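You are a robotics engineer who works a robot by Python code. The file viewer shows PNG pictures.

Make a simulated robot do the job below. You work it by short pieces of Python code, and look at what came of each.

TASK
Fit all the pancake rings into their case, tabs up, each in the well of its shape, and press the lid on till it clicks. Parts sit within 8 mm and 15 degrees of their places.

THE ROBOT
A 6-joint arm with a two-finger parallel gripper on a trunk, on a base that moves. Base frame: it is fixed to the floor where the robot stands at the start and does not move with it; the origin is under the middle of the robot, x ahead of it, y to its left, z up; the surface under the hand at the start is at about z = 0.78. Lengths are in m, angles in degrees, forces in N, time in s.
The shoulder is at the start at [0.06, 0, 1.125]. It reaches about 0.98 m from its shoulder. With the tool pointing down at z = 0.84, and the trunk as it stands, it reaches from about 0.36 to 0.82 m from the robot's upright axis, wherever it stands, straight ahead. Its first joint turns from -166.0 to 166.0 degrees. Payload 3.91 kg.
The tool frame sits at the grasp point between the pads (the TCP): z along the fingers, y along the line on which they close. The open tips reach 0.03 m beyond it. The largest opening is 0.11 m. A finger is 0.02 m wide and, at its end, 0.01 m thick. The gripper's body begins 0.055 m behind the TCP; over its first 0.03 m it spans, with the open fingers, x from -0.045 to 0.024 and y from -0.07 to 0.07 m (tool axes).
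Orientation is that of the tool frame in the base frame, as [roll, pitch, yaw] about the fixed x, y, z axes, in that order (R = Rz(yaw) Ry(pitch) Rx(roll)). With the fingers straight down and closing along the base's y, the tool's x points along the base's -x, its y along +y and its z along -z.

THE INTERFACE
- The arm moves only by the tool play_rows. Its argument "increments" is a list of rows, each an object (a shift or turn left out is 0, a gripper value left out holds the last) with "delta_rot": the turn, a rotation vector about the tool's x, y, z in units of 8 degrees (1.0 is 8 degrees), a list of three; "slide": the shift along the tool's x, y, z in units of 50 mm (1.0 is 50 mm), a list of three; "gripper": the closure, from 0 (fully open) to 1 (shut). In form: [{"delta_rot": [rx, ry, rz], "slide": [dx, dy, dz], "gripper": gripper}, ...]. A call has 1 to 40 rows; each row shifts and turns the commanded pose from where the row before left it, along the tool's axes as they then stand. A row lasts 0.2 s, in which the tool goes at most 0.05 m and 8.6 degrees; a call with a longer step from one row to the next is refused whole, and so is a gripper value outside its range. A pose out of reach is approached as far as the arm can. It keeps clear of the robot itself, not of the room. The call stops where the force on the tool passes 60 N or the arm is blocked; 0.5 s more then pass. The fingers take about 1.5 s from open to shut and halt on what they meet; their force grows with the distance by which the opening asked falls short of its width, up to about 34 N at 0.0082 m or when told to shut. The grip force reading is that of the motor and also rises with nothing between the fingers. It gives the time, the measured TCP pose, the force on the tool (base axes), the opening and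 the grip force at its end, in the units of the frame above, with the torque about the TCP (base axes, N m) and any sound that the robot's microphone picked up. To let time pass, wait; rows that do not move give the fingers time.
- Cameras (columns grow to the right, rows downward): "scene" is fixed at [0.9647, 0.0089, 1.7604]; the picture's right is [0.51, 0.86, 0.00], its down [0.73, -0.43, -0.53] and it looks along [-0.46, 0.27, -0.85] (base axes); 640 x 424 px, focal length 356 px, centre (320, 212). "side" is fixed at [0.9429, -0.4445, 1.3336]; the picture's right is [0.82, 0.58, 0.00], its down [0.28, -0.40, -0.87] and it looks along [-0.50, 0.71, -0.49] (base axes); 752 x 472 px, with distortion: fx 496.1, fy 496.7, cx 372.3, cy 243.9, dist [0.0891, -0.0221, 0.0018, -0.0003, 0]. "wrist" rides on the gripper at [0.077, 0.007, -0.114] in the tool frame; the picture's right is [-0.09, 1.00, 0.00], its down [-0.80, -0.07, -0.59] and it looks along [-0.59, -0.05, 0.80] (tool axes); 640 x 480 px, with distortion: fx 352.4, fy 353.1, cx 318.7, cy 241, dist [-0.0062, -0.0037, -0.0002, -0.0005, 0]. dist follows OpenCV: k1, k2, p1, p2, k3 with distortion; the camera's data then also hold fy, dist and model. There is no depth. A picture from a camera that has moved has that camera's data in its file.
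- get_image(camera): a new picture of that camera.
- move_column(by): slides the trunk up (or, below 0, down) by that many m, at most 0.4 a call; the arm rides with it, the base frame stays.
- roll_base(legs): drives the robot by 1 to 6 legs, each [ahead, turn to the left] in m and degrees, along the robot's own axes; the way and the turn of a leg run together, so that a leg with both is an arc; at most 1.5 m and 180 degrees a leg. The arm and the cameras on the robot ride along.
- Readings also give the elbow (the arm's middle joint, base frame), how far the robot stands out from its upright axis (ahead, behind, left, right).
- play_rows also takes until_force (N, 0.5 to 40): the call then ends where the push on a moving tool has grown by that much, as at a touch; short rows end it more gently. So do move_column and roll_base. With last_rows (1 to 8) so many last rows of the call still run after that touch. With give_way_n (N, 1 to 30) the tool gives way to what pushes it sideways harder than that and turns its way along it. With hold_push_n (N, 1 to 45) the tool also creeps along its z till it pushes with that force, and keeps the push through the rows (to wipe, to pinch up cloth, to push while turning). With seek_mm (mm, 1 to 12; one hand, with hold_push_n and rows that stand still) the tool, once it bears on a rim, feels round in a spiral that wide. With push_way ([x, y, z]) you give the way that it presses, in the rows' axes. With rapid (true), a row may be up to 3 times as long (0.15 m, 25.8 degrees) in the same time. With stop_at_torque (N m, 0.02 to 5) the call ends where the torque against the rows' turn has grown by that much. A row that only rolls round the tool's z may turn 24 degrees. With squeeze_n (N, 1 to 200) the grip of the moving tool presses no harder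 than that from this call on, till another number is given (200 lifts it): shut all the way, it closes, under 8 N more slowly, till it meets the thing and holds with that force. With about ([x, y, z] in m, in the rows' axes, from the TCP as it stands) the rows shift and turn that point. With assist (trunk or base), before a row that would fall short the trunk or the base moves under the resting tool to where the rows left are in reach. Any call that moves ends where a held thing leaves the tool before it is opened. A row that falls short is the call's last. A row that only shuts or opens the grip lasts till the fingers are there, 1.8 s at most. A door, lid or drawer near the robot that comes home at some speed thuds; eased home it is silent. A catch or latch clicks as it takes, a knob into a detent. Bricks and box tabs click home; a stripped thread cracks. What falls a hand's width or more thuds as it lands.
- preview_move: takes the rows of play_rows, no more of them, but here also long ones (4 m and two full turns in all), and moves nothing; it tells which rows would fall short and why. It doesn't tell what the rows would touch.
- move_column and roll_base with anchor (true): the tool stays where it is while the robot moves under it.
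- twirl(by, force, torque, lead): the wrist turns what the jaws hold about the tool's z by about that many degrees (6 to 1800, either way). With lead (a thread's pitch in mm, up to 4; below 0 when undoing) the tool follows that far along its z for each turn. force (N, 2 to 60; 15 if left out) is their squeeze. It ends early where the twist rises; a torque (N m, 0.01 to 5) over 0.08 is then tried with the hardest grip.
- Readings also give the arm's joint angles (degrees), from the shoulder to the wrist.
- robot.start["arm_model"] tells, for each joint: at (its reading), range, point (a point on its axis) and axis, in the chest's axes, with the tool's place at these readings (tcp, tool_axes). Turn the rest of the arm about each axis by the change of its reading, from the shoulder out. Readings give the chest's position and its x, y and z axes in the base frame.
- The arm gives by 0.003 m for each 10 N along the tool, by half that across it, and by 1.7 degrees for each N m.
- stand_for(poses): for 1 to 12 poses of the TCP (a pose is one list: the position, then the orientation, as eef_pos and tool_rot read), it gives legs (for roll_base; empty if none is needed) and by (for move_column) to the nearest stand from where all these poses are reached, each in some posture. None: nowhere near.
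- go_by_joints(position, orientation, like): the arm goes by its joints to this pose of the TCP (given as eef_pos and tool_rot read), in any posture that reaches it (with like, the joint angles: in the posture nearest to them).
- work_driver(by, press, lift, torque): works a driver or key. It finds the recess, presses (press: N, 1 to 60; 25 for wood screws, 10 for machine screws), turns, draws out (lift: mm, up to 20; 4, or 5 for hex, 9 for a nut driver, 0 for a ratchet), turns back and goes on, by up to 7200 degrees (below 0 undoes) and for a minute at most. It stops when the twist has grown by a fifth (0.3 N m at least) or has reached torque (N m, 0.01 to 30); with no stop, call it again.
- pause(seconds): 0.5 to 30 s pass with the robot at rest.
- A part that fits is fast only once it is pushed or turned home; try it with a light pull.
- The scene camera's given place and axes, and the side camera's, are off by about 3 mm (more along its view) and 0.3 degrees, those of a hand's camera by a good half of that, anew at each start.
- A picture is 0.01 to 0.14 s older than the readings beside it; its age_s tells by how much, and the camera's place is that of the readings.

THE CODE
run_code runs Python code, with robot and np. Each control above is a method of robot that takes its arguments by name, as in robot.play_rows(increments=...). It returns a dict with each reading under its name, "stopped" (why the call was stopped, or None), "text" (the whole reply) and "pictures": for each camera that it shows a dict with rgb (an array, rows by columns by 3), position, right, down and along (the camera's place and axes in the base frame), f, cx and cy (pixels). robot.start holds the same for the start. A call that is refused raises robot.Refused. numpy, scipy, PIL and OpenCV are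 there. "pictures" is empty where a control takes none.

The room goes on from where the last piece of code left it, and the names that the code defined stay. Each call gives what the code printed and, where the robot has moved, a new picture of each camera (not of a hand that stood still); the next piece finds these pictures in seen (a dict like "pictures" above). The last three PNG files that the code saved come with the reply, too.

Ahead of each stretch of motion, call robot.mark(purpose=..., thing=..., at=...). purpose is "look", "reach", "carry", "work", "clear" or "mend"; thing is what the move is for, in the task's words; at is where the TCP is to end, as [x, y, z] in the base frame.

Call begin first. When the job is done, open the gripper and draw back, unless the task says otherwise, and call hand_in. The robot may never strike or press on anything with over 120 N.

Request:
begin()

```text
The code runs in /workdir/runs/start0.
t: 0.0
eef_pos: [0.4089, 0.1805, 1.0942]
tool_rot: [-179.9, 0.1, 180.0]
ft_force: [-0.3, -0.6, 0.1]
ft_torque: [0.01, 0.0, -0.01]
width: 0.1101
grip_force: 0.1
joint angles: [-27.4, 7.8, 0.0, 123.9, 0.0, 48.4, 27.4]
elbow: [0.1394, 0.0433, 1.5157]
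trunk travel left (down, up): [-0.55, 0.06]
robot x, y, heading: [-0.0009, 0.002, -0.0]
stands out: [0.467, 0.26, 0.265, 0.263]
chest position: [0.0006, 0.0002, 1.1252]
chest axes: [[1.0, 0.0, -0.0001], [0.0, 1.0, 0.0], [0.0001, 0.0, 1.0]]
at 0 s; pictures: scene, wrist, side
```

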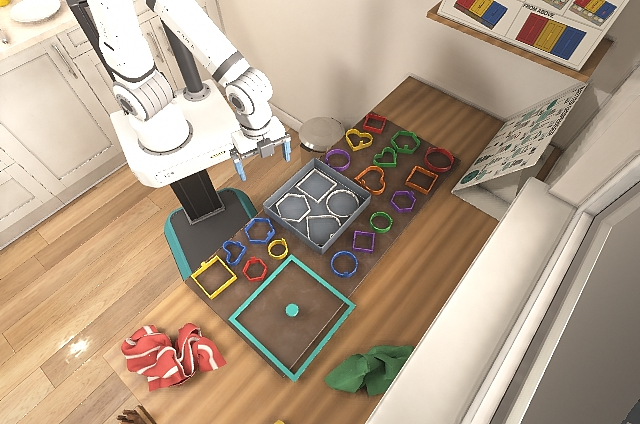

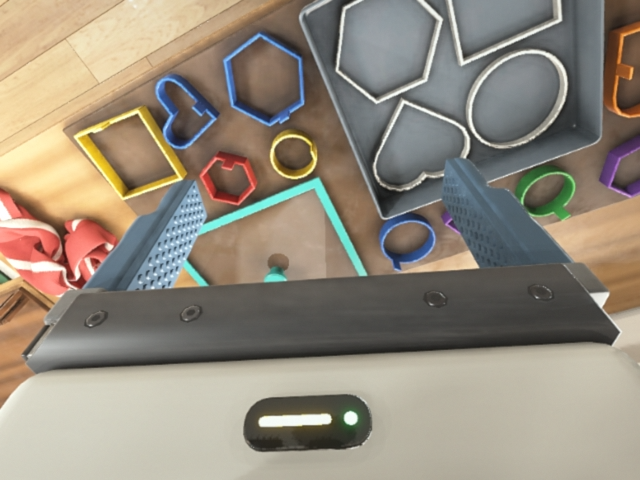

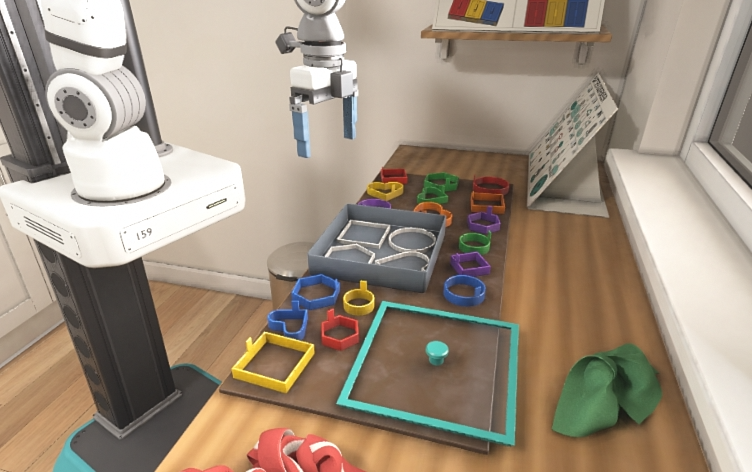

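```python
import cv2, os
from PIL import Image
print(robot.start.keys())
P=robot.start['pictures']
for k,v in P.items():
    print(k,{a:(b if a!='rgb' else b.shape) for a,b in v.items()})
def save(name,img,box=None,s=3):
    if box is not None:
        img=img[box[1]:box[3],box[0]:box[2]]
    img=cv2.resize(img,None,fx=s,fy=s,interpolation=cv2.INTER_CUBIC)
    Image.fromarray(img).save(name)
save('scene0.png',P['scene']['rgb'],(180,100,470,390),4)
save('side0.png',P['side']['rgb'],(210,150,540,460),4)
save('wrist0.png',P['wrist']['rgb'],(0,0,640,300),2.5)
print(robot.start['arm_model'])
print(os.getcwd())
```

```text
dict_keys(['stopped', 'text', 't', 'eef_pos', 'tool_rot', 'ft_force', 'ft_torque', 'width', 'grip_force', 'joint angles', 'elbow', 'trunk travel left (down, up)', 'robot x, y, heading', 'stands out', 'chest position', 'chest axes', 'pictures', 'arm_model'])
scene {'position': array([0.9647, 0.0089, 1.7604]), 'right': array([0.5065, 0.8623, 0.    ]), 'down': array([ 0.7318, -0.4298, -0.5289]), 'along': array([-0.456 ,  0.2678, -0.8487]), 'f': 355.9, 'cx': 320.0, 'cy': 212.0, 'age_s': 0.068, 'rgb': (424, 640, 3)}
wrist {'position': array([0.3321, 0.188 , 1.2094]), 'right': array([0.0877, 0.9961, 0.0013]), 'down': array([ 0.8003, -0.0712,  0.5953]), 'along': array([ 0.593 , -0.0512, -0.8035]), 'f': 352.4, 'cx': 318.7, 'cy': 241.0, 'fy': 353.1, 'dist': array([-0.0062, -0.0037, -0.0002, -0.0005,  0.    ]), 'model': 'radial', 'age_s': 0.03, 'rgb': (480, 640, 3)}
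side {'position': array([ 0.9429, -0.4445,  1.3336]), 'right': array([0.8165, 0.5773, 0.    ]), 'down': array([ 0.2823, -0.3993, -0.8723]), 'along': array([-0.5036,  0.7122, -0.489 ]), 'f': 496.1, 'cx': 372.3, 'cy': 243.9, 'fy': 496.7, 'dist': array([ 0.0891, -0.0221,  0.0018, -0.0003,  0.    ]), 'model': 'radial', 'age_s': 0.079, 'rgb': (472, 752, 3)}
{'at': [-27.38, 7.75, 0.0, 123.88, 0.0, 48.36, 27.38], 'range': [[-164.0, 164.0], [-84.0, 118.0], [0.0, 0.0], [2.0, 147.0], [-164.0, 164.0], [-115.0, 115.0], [-172.0, 172.0]], 'point': [[0.0599, 0.0, -0.1598], [0.0599, 0.0, 0.0002], [0.0743, 0.0074, 0.1191], [0.1411, 0.042, 0.3914], [0.242, 0.0942, 0.341], [0.4089, 0.1807, 0.1738], [0.4089, 0.1807, 0.1038]], 'axis': [[0.0001, 0.0, -1.0], [-0.4599, 0.888, 0.0], [0.0, 0.0, 0.0], [-0.4599, 0.888, 0.0], [0.6637, 0.3438, -0.6644], [-0.4599, 0.888, 0.0], [0.0001, 0.0, -1.0]], 'slides': [False, False, False, False, False, False, False], 'tcp': [0.4089, 0.1807, -0.0312], 'tool_axes': [[-1.0, 0.0, -0.0001], [0.0, 1.0, 0.0], [0.0001, 0.0, -1.0]]}
/workdir/runs/start0
at 0 s; pictures: scene0.png, side0.png, wrist0.png
```

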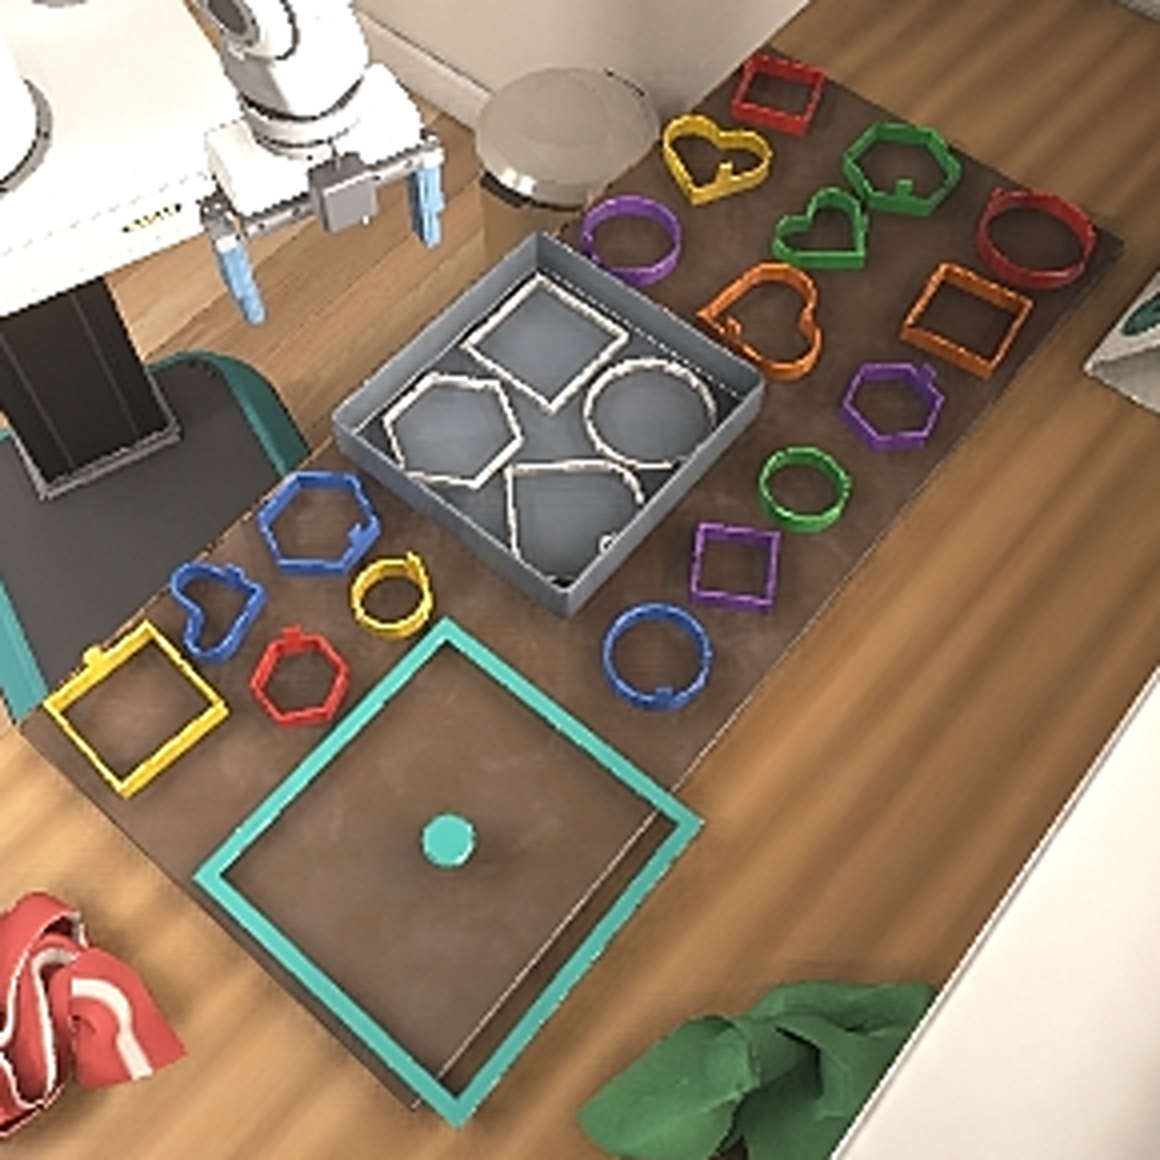

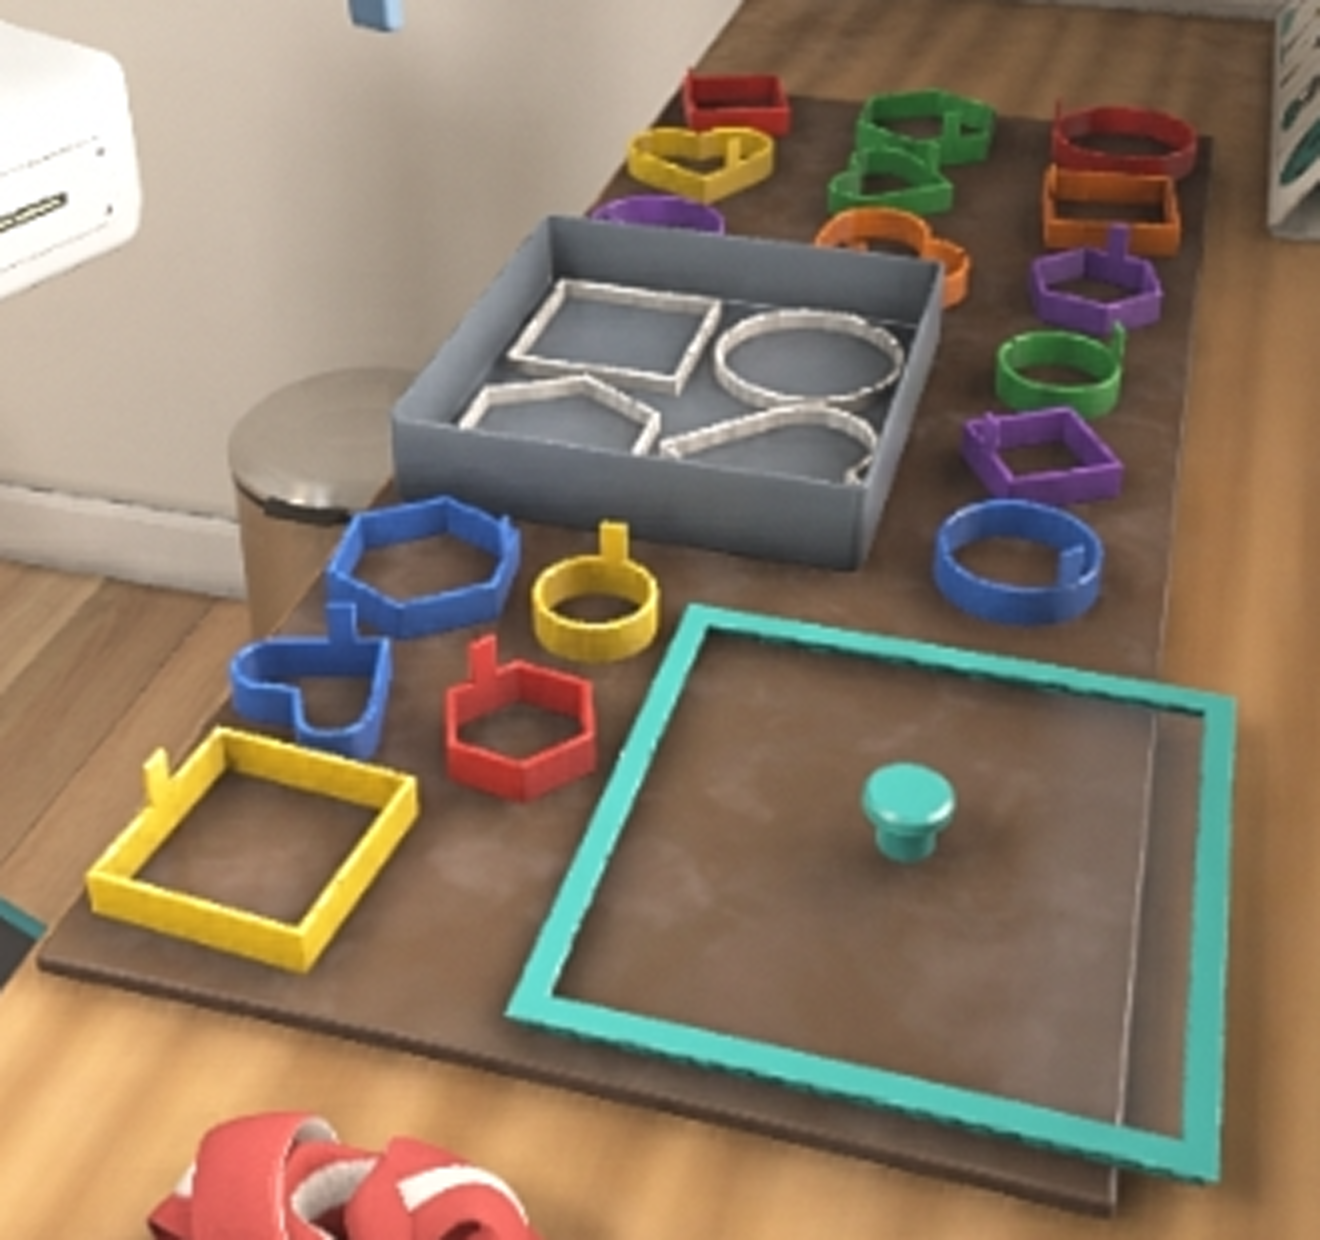

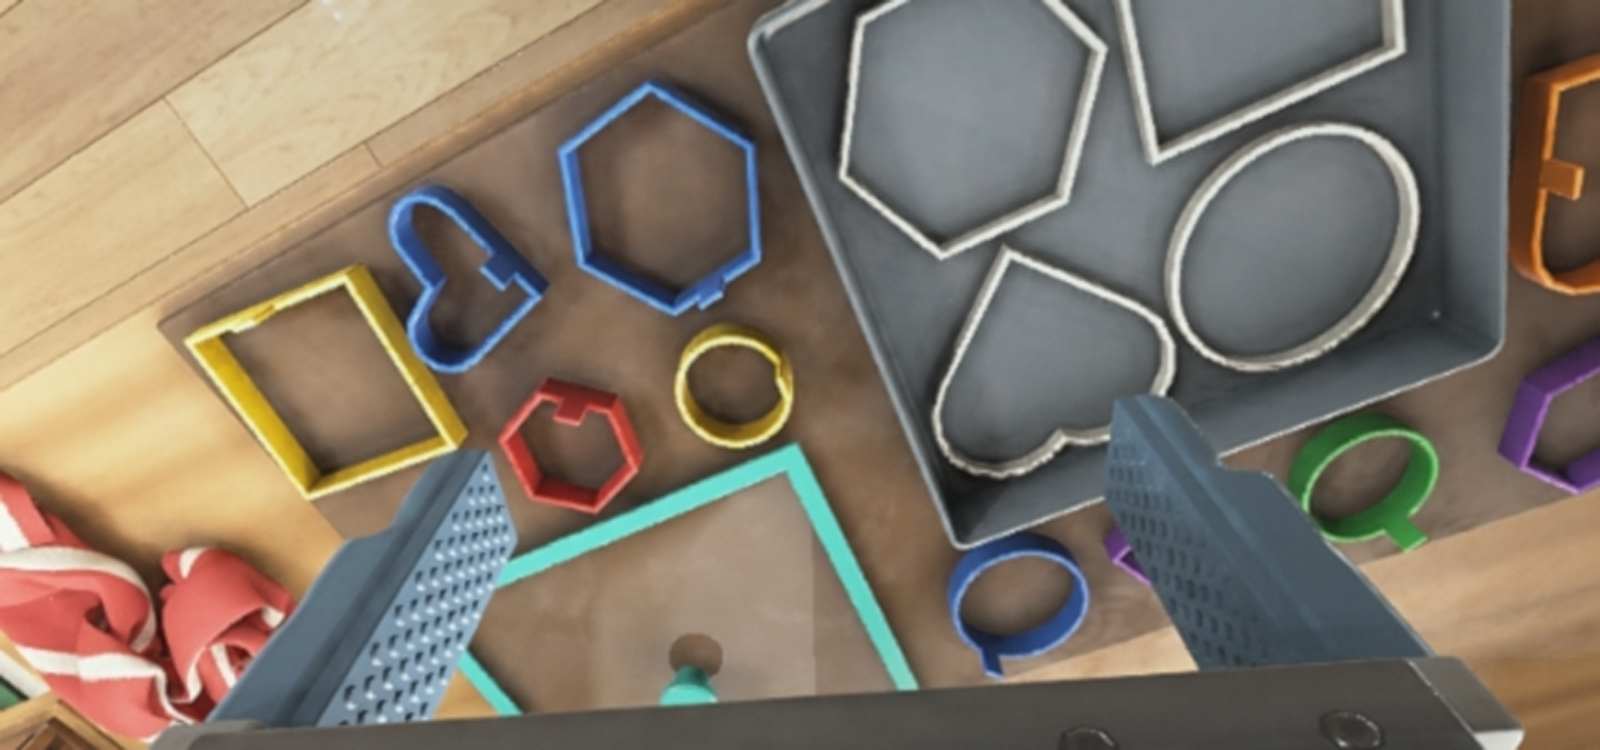

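```python
from scipy.spatial.transform import Rotation as Rot
from scipy.optimize import least_squares
def camR(c):
    R=np.array([c['right'],c['down'],c['along']],float)
    U,_,Vt=np.linalg.svd(R); return U@Vt
def proj(c,X):
    X=np.asarray(X,float); q=(X-np.asarray(c['position']))@camR(c).T
    x=q[...,0]/q[...,2]; y=q[...,1]/q[...,2]
    if 'dist' in c:
        k1,k2,p1,p2,k3=c['dist']; r2=x*x+y*y; d=1+k1*r2+k2*r2**2+k3*r2**3
        x,y=x*d+2*p1*x*y+p2*(r2+2*x*x), y*d+p1*(r2+2*y*y)+2*p2*x*y
    return np.stack([c['f']*x+c['cx'],c.get('fy',c['f'])*y+c['cy']],-1)
def ray(c,uv):
    uv=np.asarray(uv,float); x=(uv[...,0]-c['cx'])/c['f']; y=(uv[...,1]-c['cy'])/c.get('fy',c['f'])
    if 'dist' in c:
        k1,k2,p1,p2,k3=c['dist']; x0,y0=x,y
        for i in range(10):
            r2=x*x+y*y; d=1+k1*r2+k2*r2**2+k3*r2**3
            x,y=(x0-2*p1*x*y-p2*(r2+2*x*x))/d,(y0-p1*(r2+2*y*y)-2*p2*x*y)/d
    return np.stack([x,y,np.ones_like(x)],-1)@camR(c)
def onz(c,uv,z):
    d=ray(c,uv); p=np.asarray(c['position']); t=(z-p[2])/d[...,2]
    return p+d*t[...,None]
def tri(obs):
    f=lambda X: np.concatenate([proj(c,X)-np.array(uv) for c,uv in obs])
    r=least_squares(f,onz(obs[0][0],obs[0][1],0.8)); return r.x,np.round(r.fun,1)
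def ortho(c,z,box,res=0.0005):
    # picture: right = +y, down = +x
    xs=np.arange(box[0],box[1],res); ys=np.arange(box[2],box[3],res)
    X,Y=np.meshgrid(xs,ys,indexing='ij')
    uv=proj(c,np.stack([X,Y,np.full_like(X,z)],-1)).astype(np.float32)
    return cv2.remap(c['rgb'],uv[...,0],uv[...,1],cv2.INTER_CUBIC)
S0,D0,W0=P['scene'],P['side'],P['wrist']
s=lambda u,v:(180+(u+.5)/4-.5,100+(v+.5)/4-.5)
d=lambda u,v:(210+(u+.5)/4-.5,150+(v+.5)/4-.5)
w=lambda u,v:((u+.5)/2.5-.5,(v+.5)/2.5-.5)
pts={'lid c1':[(S0,s(447,615)),(D0,d(690,603)),(W0,w(797,443))],
'lid c2':[(S0,s(705,822)),(D0,d(1237,697))],
'lid c3':[(S0,s(458,1130)),(D0,d(1220,1182))],
'lid c4':[(S0,s(193,876)),(D0,d(505,1015))],
'knob':[(S0,s(449,839)),(D0,d(909,793))],
'case1':[(S0,s(567,592)),(D0,d(864,486)),(W0,w(958,548))],
'case2':[(S0,s(765,381)),(D0,d(942,262)),(W0,w(1502,350))],
'case3':[(S0,s(537,232)),(D0,d(550,216))],
'case4':[(S0,s(332,417)),(D0,d(392,412)),(W0,w(750,35))],
'ysq1':[(S0,s(148,622)),(D0,d(222,728)),(W0,w(350,272))],
'ysq2':[(S0,s(228,707)),(D0,d(415,777)),(W0,w(450,445))],
'ysq3':[(S0,s(124,793)),(D0,d(305,935)),(W0,w(308,495))],
'ysq4':[(S0,s(45,705)),(D0,d(89,876)),(W0,w(187,342))],
'mat1':[(S0,s(17,724)),(D0,d(38,958)),(W0,w(160,325))],
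'mat2':[(S0,s(1122,242)),(D0,d(1213,138))],
'well sq':[(S0,s(553,410)),(D0,d(680,382)),(W0,w(1155,160))],
'yc tab':[(S0,s(417,555)),(D0,d(615,523))],
'rh tab':[(S0,s(292,629)),(D0,d(483,639)),(W0,w(568,421))],
}
for k,o in pts.items(): print(k,*[np.round(a,4) for a in tri(o)])
box=(0.25,0.85,-0.25,0.75)
Image.fromarray(ortho(S0,0.80,box,0.0007)).save('o1.png')
Image.fromarray(ortho(D0,0.80,box,0.0007)).save('o2.png')
Image.fromarray(ortho(W0,0.80,box,0.0007)).save('o3.png')
```

```text
lid c1 [0.5317 0.1696 0.802 ] [ 1.4 -0.5  0.5 -0.1 -0.9 -0.3]
lid c2 [0.758  0.2433 0.8053] [-0. -0.  0.  0.]
lid c3 [0.8404 0.0086 0.8056] [-0.1 -0.1  0.1  0. ]
lid c4 [ 0.617  -0.0705  0.8065] [ 0.2  0.2 -0.1 -0.1]
knob [0.6872 0.0859 0.8284] [ 0.  0. -0. -0.]
case1 [0.5762 0.2459 0.8417] [ 1.3 -0.9  0.4 -0.1 -0.8 -0.3]
case2 [0.4942 0.4771 0.8429] [ 1.8 -2.1  0.6 -0.7 -1.1 -0.4]
case3 [0.2807 0.3884 0.8467] [ 0.4  0.4 -0.3 -0.2]
case4 [0.3542 0.1692 0.8416] [ 2.1 -1.5  0.2  0.5 -0.7 -0. ]
ysq1 [ 0.4287 -0.0206  0.8079] [ 2.3 -0.8  0.2  0.5 -0.9  0. ]
ysq2 [ 0.5148 -0.0011  0.8101] [-0.  -1.7 -0.4  0.8  0.3  0.6]
ysq3 [ 0.5369 -0.0854  0.8082] [ 0.9 -1.8 -0.4  0.8 -0.1  0.6]
ysq4 [ 0.4522 -0.1084  0.8087] [ 2.  -0.9  0.7  0.7 -1.1 -0. ]
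mat1 [ 0.449  -0.133   0.7876] [ 2.7  0.3  0.4  0.3 -1.2 -0.2]
mat2 [0.5114 0.8469 0.7952] [ 0.2  0.2 -0.2 -0.1]
well sq [0.4146 0.3304 0.8051] [ 1.7 -1.1  0.1 -0.1 -0.7 -0.1]
yc tab [0.4923 0.1641 0.8332] [ 0.2  0.2 -0.2 -0.1]
rh tab [0.4976 0.0656 0.8298] [ 1.8 -0.9  0.7  0.3 -1.1 -0.2]
at 0 s; pictures: o1.png, o2.png, o3.png
```

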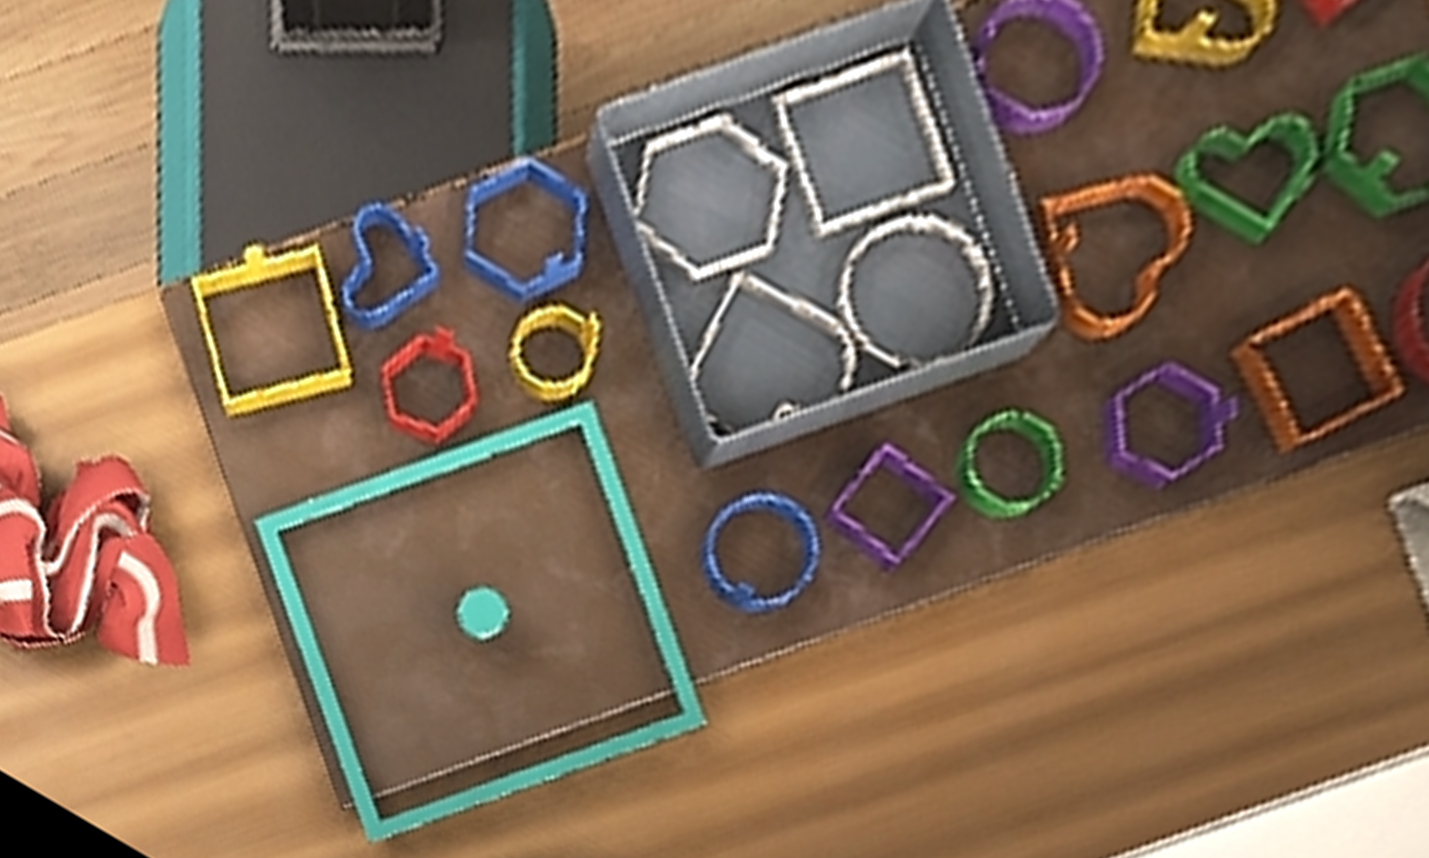

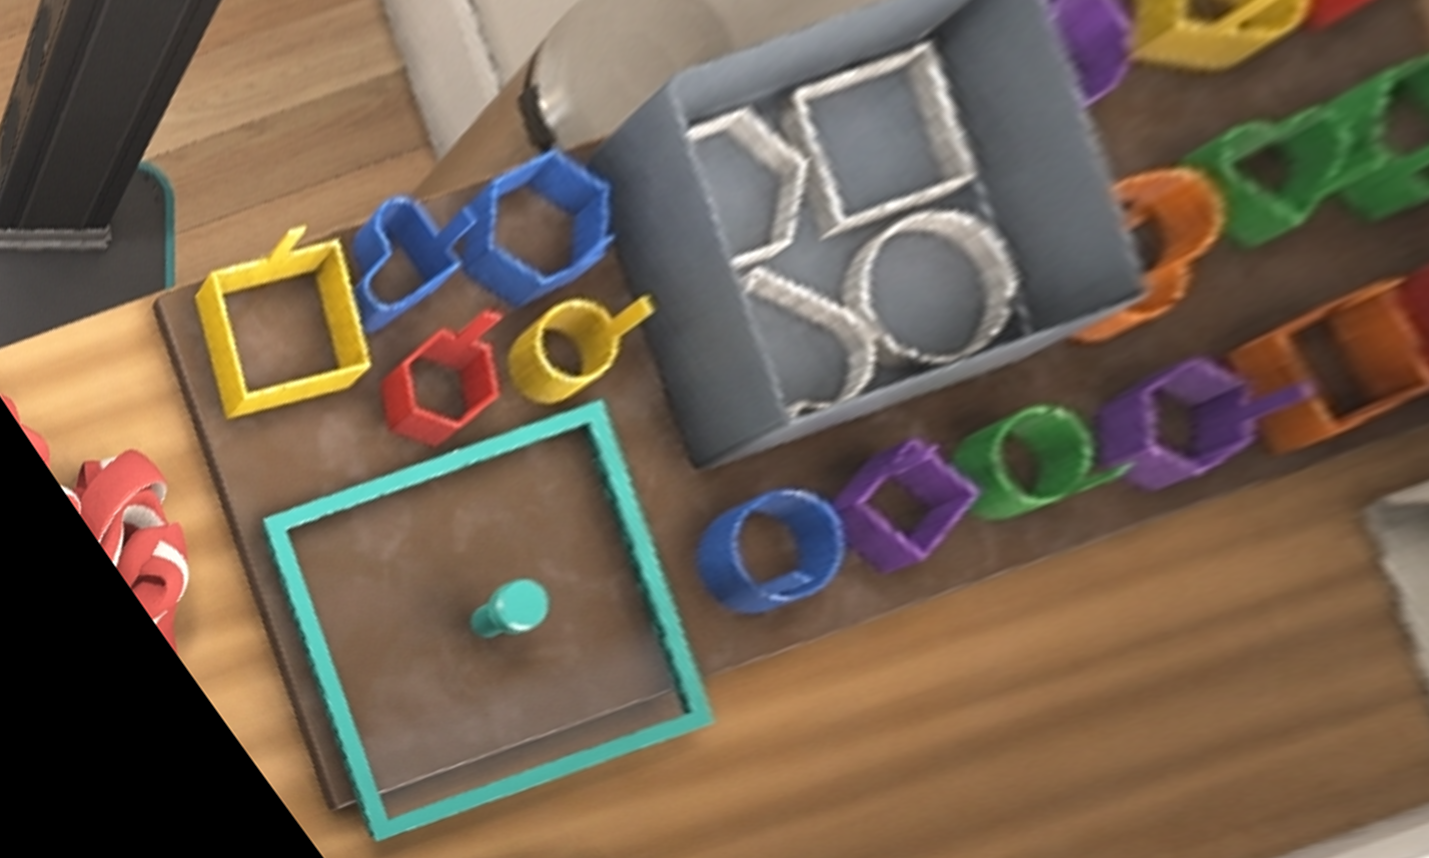

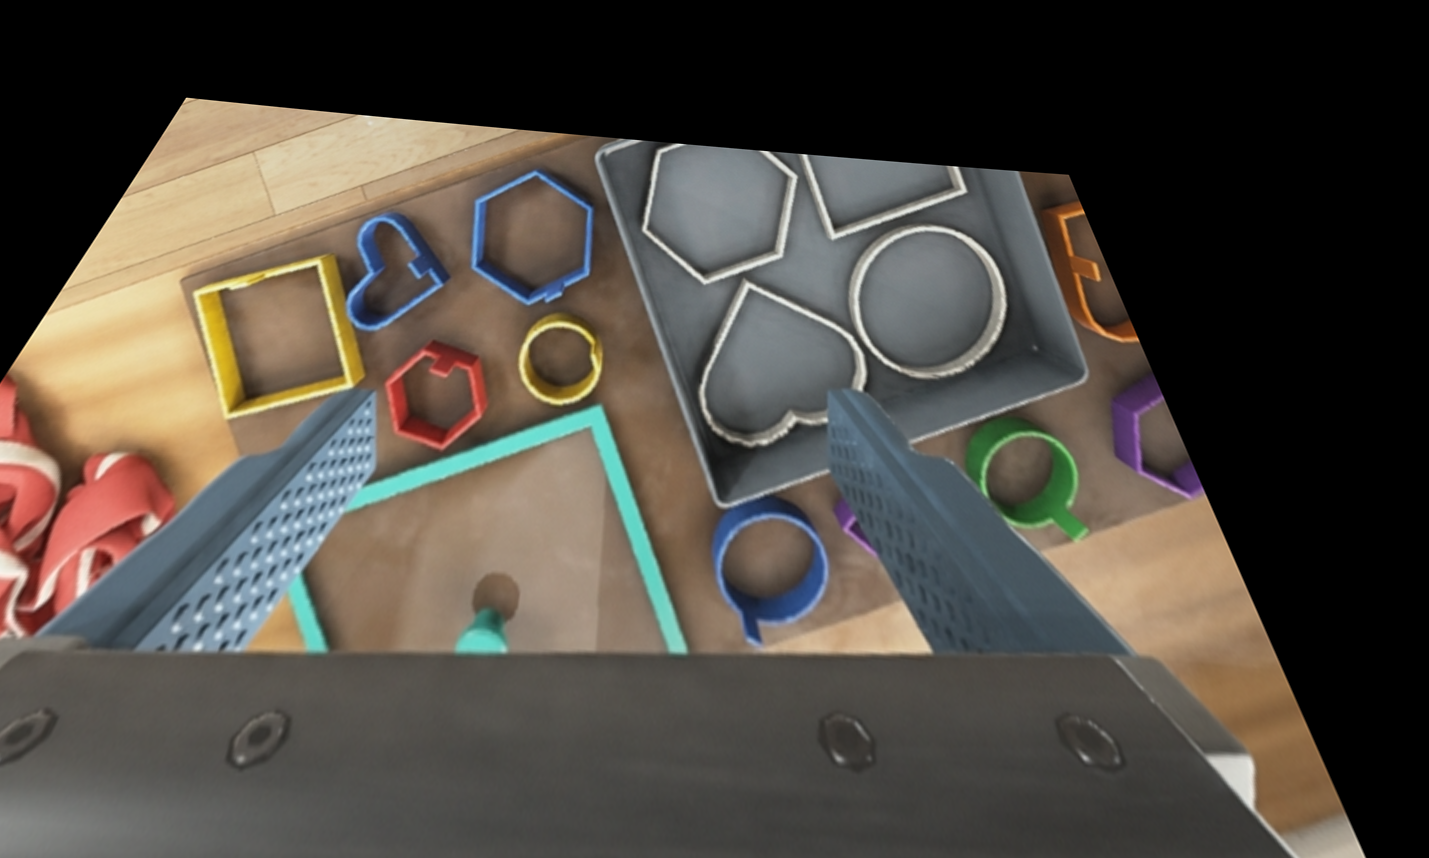

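```python
def orthog(c,z,box,res,name,grid=0.05):
    im=ortho(c,z,box,res).copy()
    for x in np.arange(np.ceil(box[0]/grid)*grid,box[1],grid):
        r=int(round((x-box[0])/res)); cv2.line(im,(0,r),(12,r),(255,255,255),1); cv2.putText(im,'%.2f'%x,(14,r+4),0,0.4,(255,255,255),1)
        for y in np.arange(np.ceil(box[2]/grid)*grid,box[3],grid):
            cv2.drawMarker(im,(int(round((y-box[2])/res)),r),(255,255,255),cv2.MARKER_CROSS,5,1)
    for y in np.arange(np.ceil(box[2]/grid)*grid,box[3],grid):
        r=int(round((y-box[2])/res)); cv2.putText(im,'%.2f'%y,(r-14,22),0,0.4,(255,255,255),1)
    Image.fromarray(im).save(name)
orthog(S0,0.806,(0.12,0.70,0.25,0.92),0.0005,'o1.png')
orthog(S0,0.0,(-0.6,0.6,-0.6,1.3),0.0015,'o2.png',0.1)
save('side1.png',D0['rgb'],(345,160,525,320),8)
print('bin top',tri([(S0,s(570,130)),(D0,d(375,440))]))
print('bin left',onz(S0,s(478,135),0.3),onz(D0,d(230,440),0.3))
```

```text
bin top (array([-0.20181062,  0.71614866,  0.36673496]), array([ 1.4,  1.3, -1.2, -0.6]))
bin left [-0.32716506  0.63192396  0.3       ] [-0.39221418  0.71193106  0.3       ]
at 0 s; pictures: o1.png, o2.png, side1.png
```

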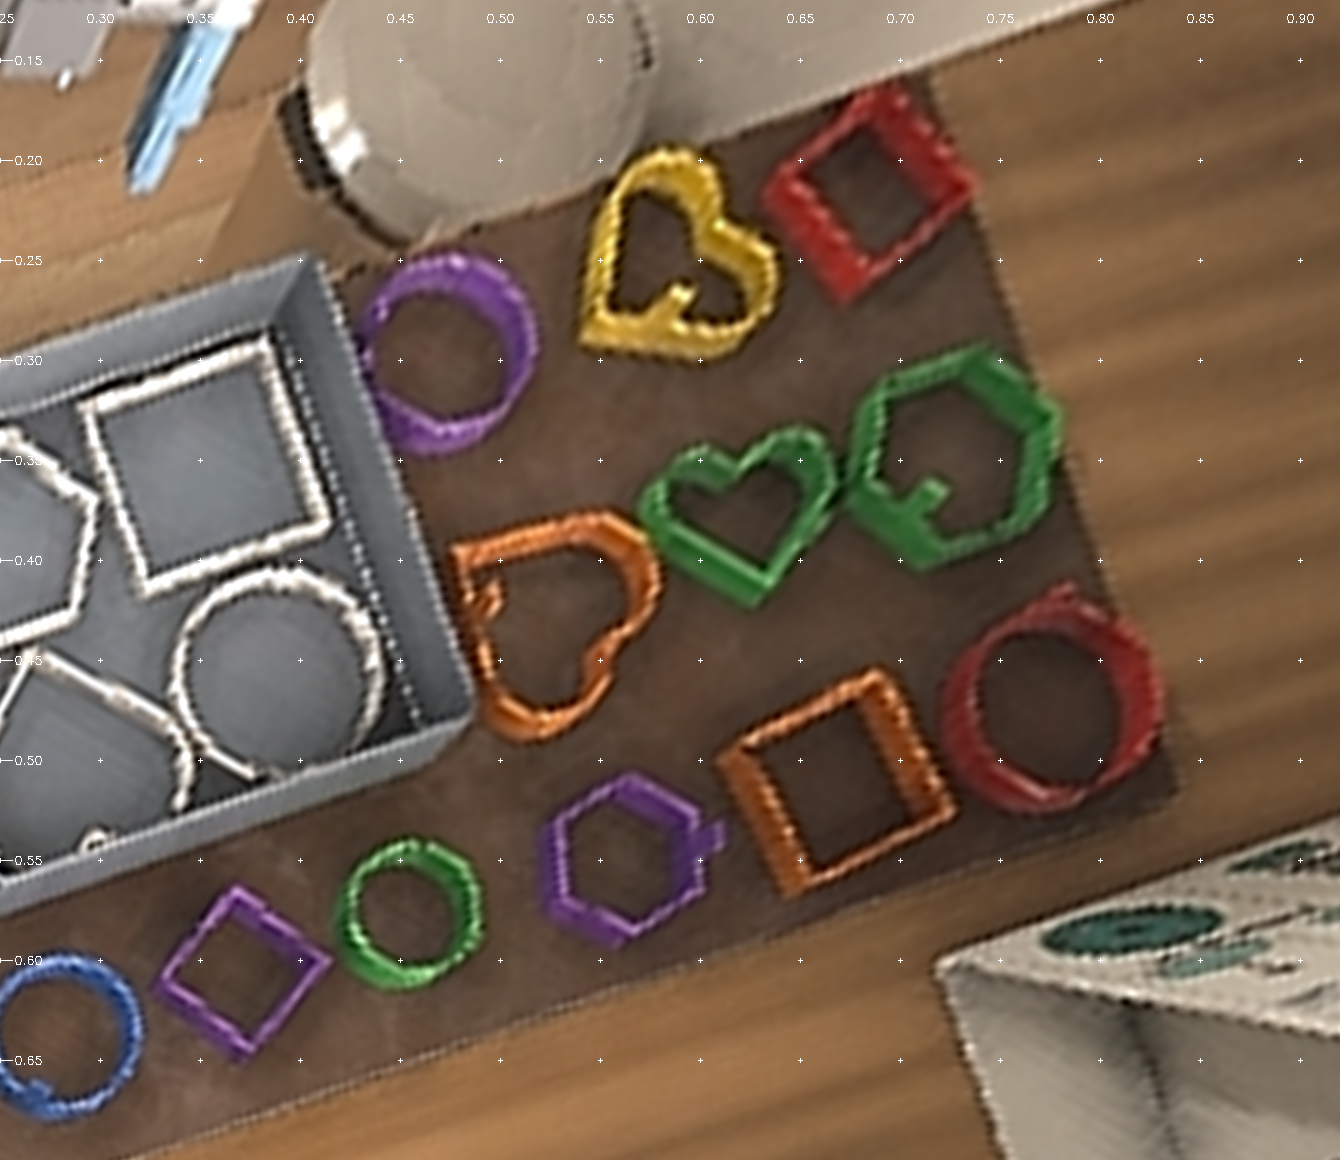

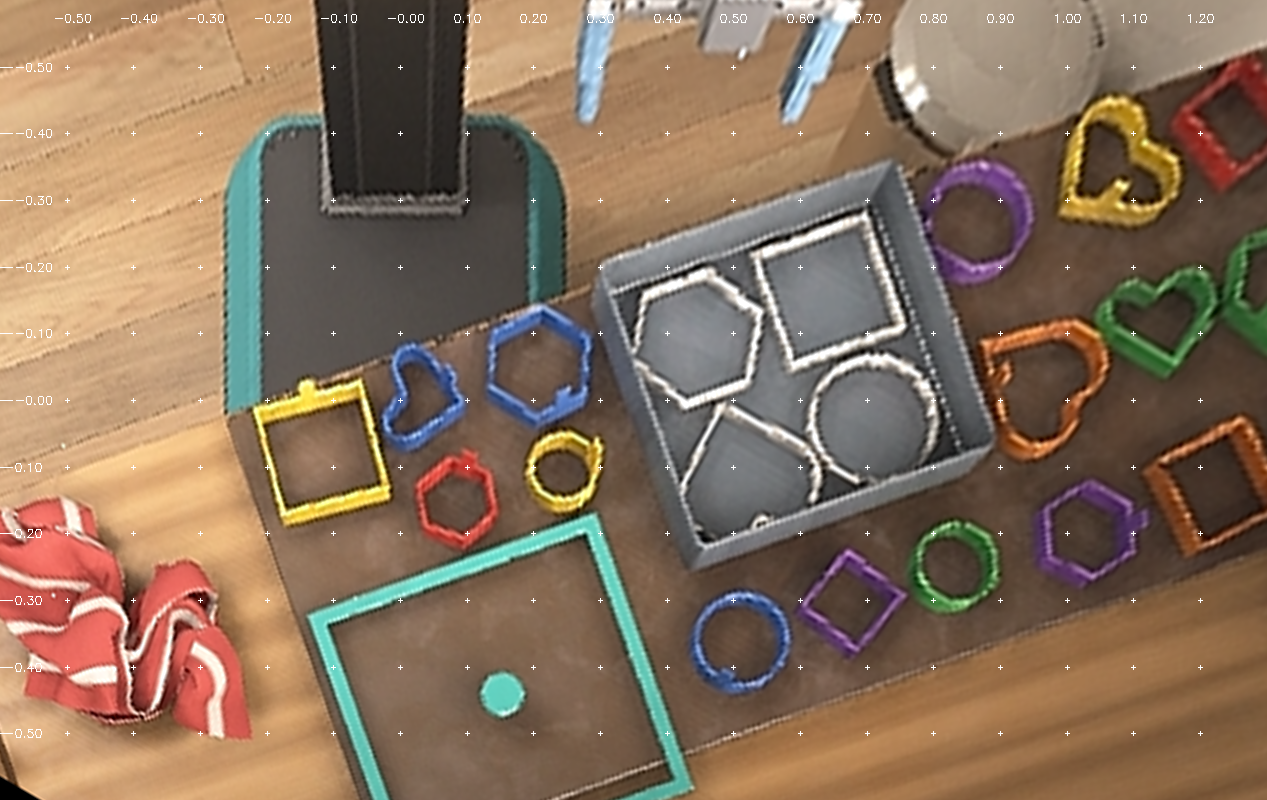

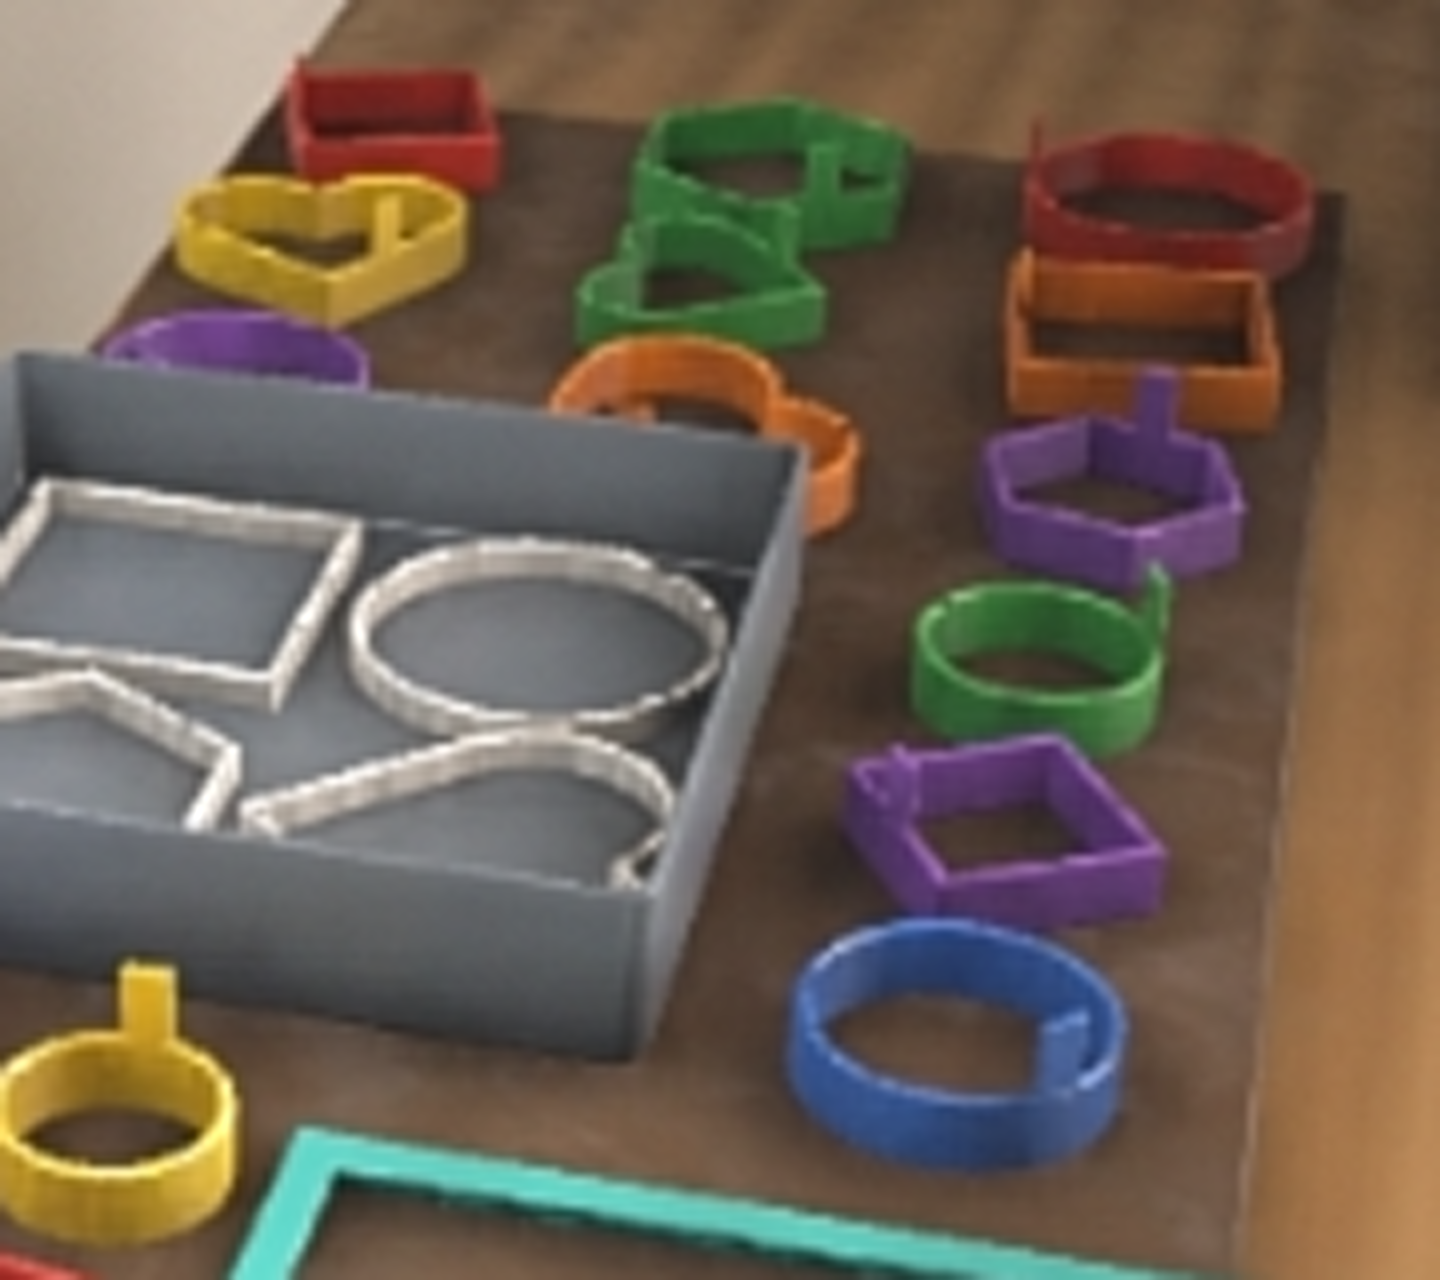

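```python
import copy
src=r'''
import numpy as np, cv2, copy
from scipy.spatial.transform import Rotation as Rot
from scipy.optimize import least_squares
from scipy.ndimage import map_coordinates, gaussian_filter
from PIL import Image
G=dict(z0=0.785,h=0.020,t=0.0024,tw=0.012,tabh=0.022,hc=0.02,hphi=np.radians(47),zc=0.788,wh=0.010,wt=0.0025)
def rot2(a): return np.array([[np.cos(a),-np.sin(a)],[np.sin(a),np.cos(a)]])
def outline(shape,a,g):
    if shape=='circle':
        an=np.linspace(0,2*np.pi,48,endpoint=False); return a*np.stack([np.cos(an),np.sin(an)],1)
    if shape in('square','hex'):
        n=4 if shape=='square' else 6; an=(np.arange(n)+.5)*2*np.pi/n
        return a/np.cos(np.pi/n)*np.stack([np.cos(an),np.sin(an)],1)
    if shape=='heart':
        c,ph=g['hc'],g['hphi']
        tip=(a+c*np.sin(ph))/np.cos(ph)
        e=np.pi+np.arcsin(min(c/a,1.0))
        an=np.linspace(ph,e,20); L=np.stack([a*np.cos(an),c+a*np.sin(an)],1)
        Rr=L[::-1]*[1,-1]
        if c/a<1: Rr=Rr[1:]
        else: Rr=Rr[1:]
        return np.vstack([[[tip,0]],L,Rr])
def tabpose(o,g):
    # centre and normal angle of the tab in the ring's frame
    if o['shape']=='heart':
        ph=g['hphi']; sd=o['side']; n=np.array([np.cos(ph),np.sin(ph)]); tt=np.array([np.sin(ph),-np.cos(ph)])
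        p=np.array([0,g['hc']])+o['a']*n+o['s']*tt
        return p*[1,sd],ph*sd
    return np.array([o['a'],o.get('s',0.) if o['shape']!='circle' else 0.]),0.
def dims(o,g):
    if o.get('well'): return g['wt'],g['wh']
    return o.get('t',g['t']),o.get('h',g['h'])
def prisms(o,g):
    t,h=dims(o,g)
    out=[(outline(o['shape'],o['a']+t/2,g),0,h,'o'),(outline(o['shape'],o['a']-t/2,g)[::-1],0,h,'i')]
    if not o.get('well') and not o.get('notab'):
        p,an=tabpose(o,g); q=np.array([[1,-1],[1,1],[-1,1],[-1,-1]])*[t/2,g['tw']/2]
        out.append((p+q@rot2(an).T,h,h+g['tabh'],'t'))
    return out
def frame(o,g):
    R=Rot.from_euler('xyz',[o.get('rx',0),o.get('ry',0),o['th']]).as_matrix()
    z=o.get('z',g['zc'] if (o.get('well') or o.get('incase')) else g['z0'])
    return R,np.array([o['x'],o['y'],z])
def samples(o,g,spec):
    pr=prisms(o,g); R,p=frame(o,g); out=np.zeros((len(spec),3)); spec=np.asarray(spec)
    for k,(poly,zl,zh,_) in enumerate(pr):
        m=spec[:,0]==k
        if not m.any(): continue
        i=spec[m,1].astype(int); f=spec[m,2:3]
        out[m,:2]=poly[i]*(1-f)+poly[(i+1)%len(poly)]*f; out[m,2]=zl+(zh-zl)*spec[m,3]
    return out@R.T+p
def hits(X,C,o,g,behind=False):
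    R,p=frame(o,g); Xl=(X-p)@R; Cl=(C-p)@R
    D=Cl-Xl; D/=np.linalg.norm(D,axis=1)[:,None]
    if behind: D=-D
    res=np.zeros(len(X),bool)
    for poly,zl,zh,_ in prisms(o,g):
        A=poly; E=np.roll(poly,-1,0)-poly
        den=D[:,None,0]*E[None,:,1]-D[:,None,1]*E[None,:,0]; den=np.where(np.abs(den)<1e-12,1e-12,den)
        W=A[None]-Xl[:,None,:2]
        s=(W[...,0]*E[None,:,1]-W[...,1]*E[None,:,0])/den
        u=(W[...,0]*D[:,None,1]-W[...,1]*D[:,None,0])/den
        z=Xl[:,2:3]+s*D[:,2:3]
        res|=((s>0.0006)&(u>=0)&(u<=1)&(z>zl)&(z<zh)).any(1)
    return res
def edges(o,g,c,step):
    # silhouette (1) and crease (0) samples: spec, image normal pointing out of the material
    R,p=frame(o,g); Cl=(np.asarray(c['position'])-p)@R
    spec=[];T=[];N=[];kind=[]
    pr=prisms(o,g)
    for k,(poly,zl,zh,nm) in enumerate(pr):
        E=np.roll(poly,-1,0)-poly; Ls=np.linalg.norm(E,axis=1)+1e-12; n=np.stack([E[:,1],-E[:,0]],1)/Ls[:,None]
        face=((Cl[:2]-poly)*n).sum(1)>0
        for i in range(len(poly)):
            m=max(1,int(Ls[i]/step)); e=E[i]/Ls[i]
            if nm=='t' and Ls[i]<0.004: m=1
            for f in (np.arange(m)+.5)/m:
                if nm!='t' and len(pr)>2:
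                    q=poly[i]+f*E[i]; ontab=np.linalg.norm(q-pr[2][0].mean(0))<g['tw']/2+0.0012
                else: ontab=False
                if not ontab:
                    spec.append((k,i,f,1));T.append([*e,0]);N.append([*n[i],0]);kind.append(0 if face[i] else 1)
                if face[i] and nm!='t':
                    spec.append((k,i,f,0));T.append([*e,0]);N.append([0,0,-1]);kind.append(1)
            if face[i]!=face[i-1] and nm!='i':
                m=max(1,int((zh-zl)/step)); b=n[i]+n[i-1]
                for f in (np.arange(m)+.5)/m:
                    spec.append((k,i,0,f));T.append([0,0,1]);N.append([*b,0]);kind.append(1)
    spec=np.array(spec,float);T=np.array(T)@R.T;N=np.array(N)@R.T;kind=np.array(kind)
    X=samples(o,g,spec); uv=proj(c,X); tt=proj(c,X+1e-4*T)-uv; ln=np.linalg.norm(tt,axis=1); tt/=ln[:,None]+1e-12
    nn=np.stack([tt[:,1],-tt[:,0]],1); sg=np.sign(((proj(c,X+1e-4*N)-uv)*nn).sum(1)); nn*=sg[:,None]
    return spec,X,uv,nn,kind
'''
open('/workdir/fitlib1.py','w').write(src); exec(src)
def draw(c,objs,g,box=None,s=3,name=None,occ=None,col=(255,255,255)):
    img=c['rgb']; box=box or (0,0,img.shape[1],img.shape[0])
    im=cv2.resize(img[box[1]:box[3],box[0]:box[2]],None,fx=s,fy=s,interpolation=cv2.INTER_CUBIC).copy()
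    C=np.asarray(c['position'])
    for o in objs:
        spec,X,uv,nn,kind=edges(o,g,c,0.0015); v=np.ones(len(X),bool)
        for q in (occ or objs): v&=~hits(X,C,q,g)
        for (u,w_),k in zip(uv[v],kind[v]):
            cv2.circle(im,(int(round(((u-box[0]+.5)*s-.5)*16)),int(round(((w_-box[1]+.5)*s-.5)*16))),14,((0,0,0) if o.get('well') else col) if k else (255,0,255),-1,cv2.LINE_AA,4)
    if name: Image.fromarray(im).save(name)
    return im
Image.fromarray(ortho(W0,0.798,(0.33,0.58,0.17,0.47),0.00025)).save('o1.png')
Image.fromarray(ortho(W0,0.805,(0.35,0.58,-0.13,0.19),0.00025)).save('o2.png')
```

```text
at 0 s; pictures: o1.png, o2.png
```

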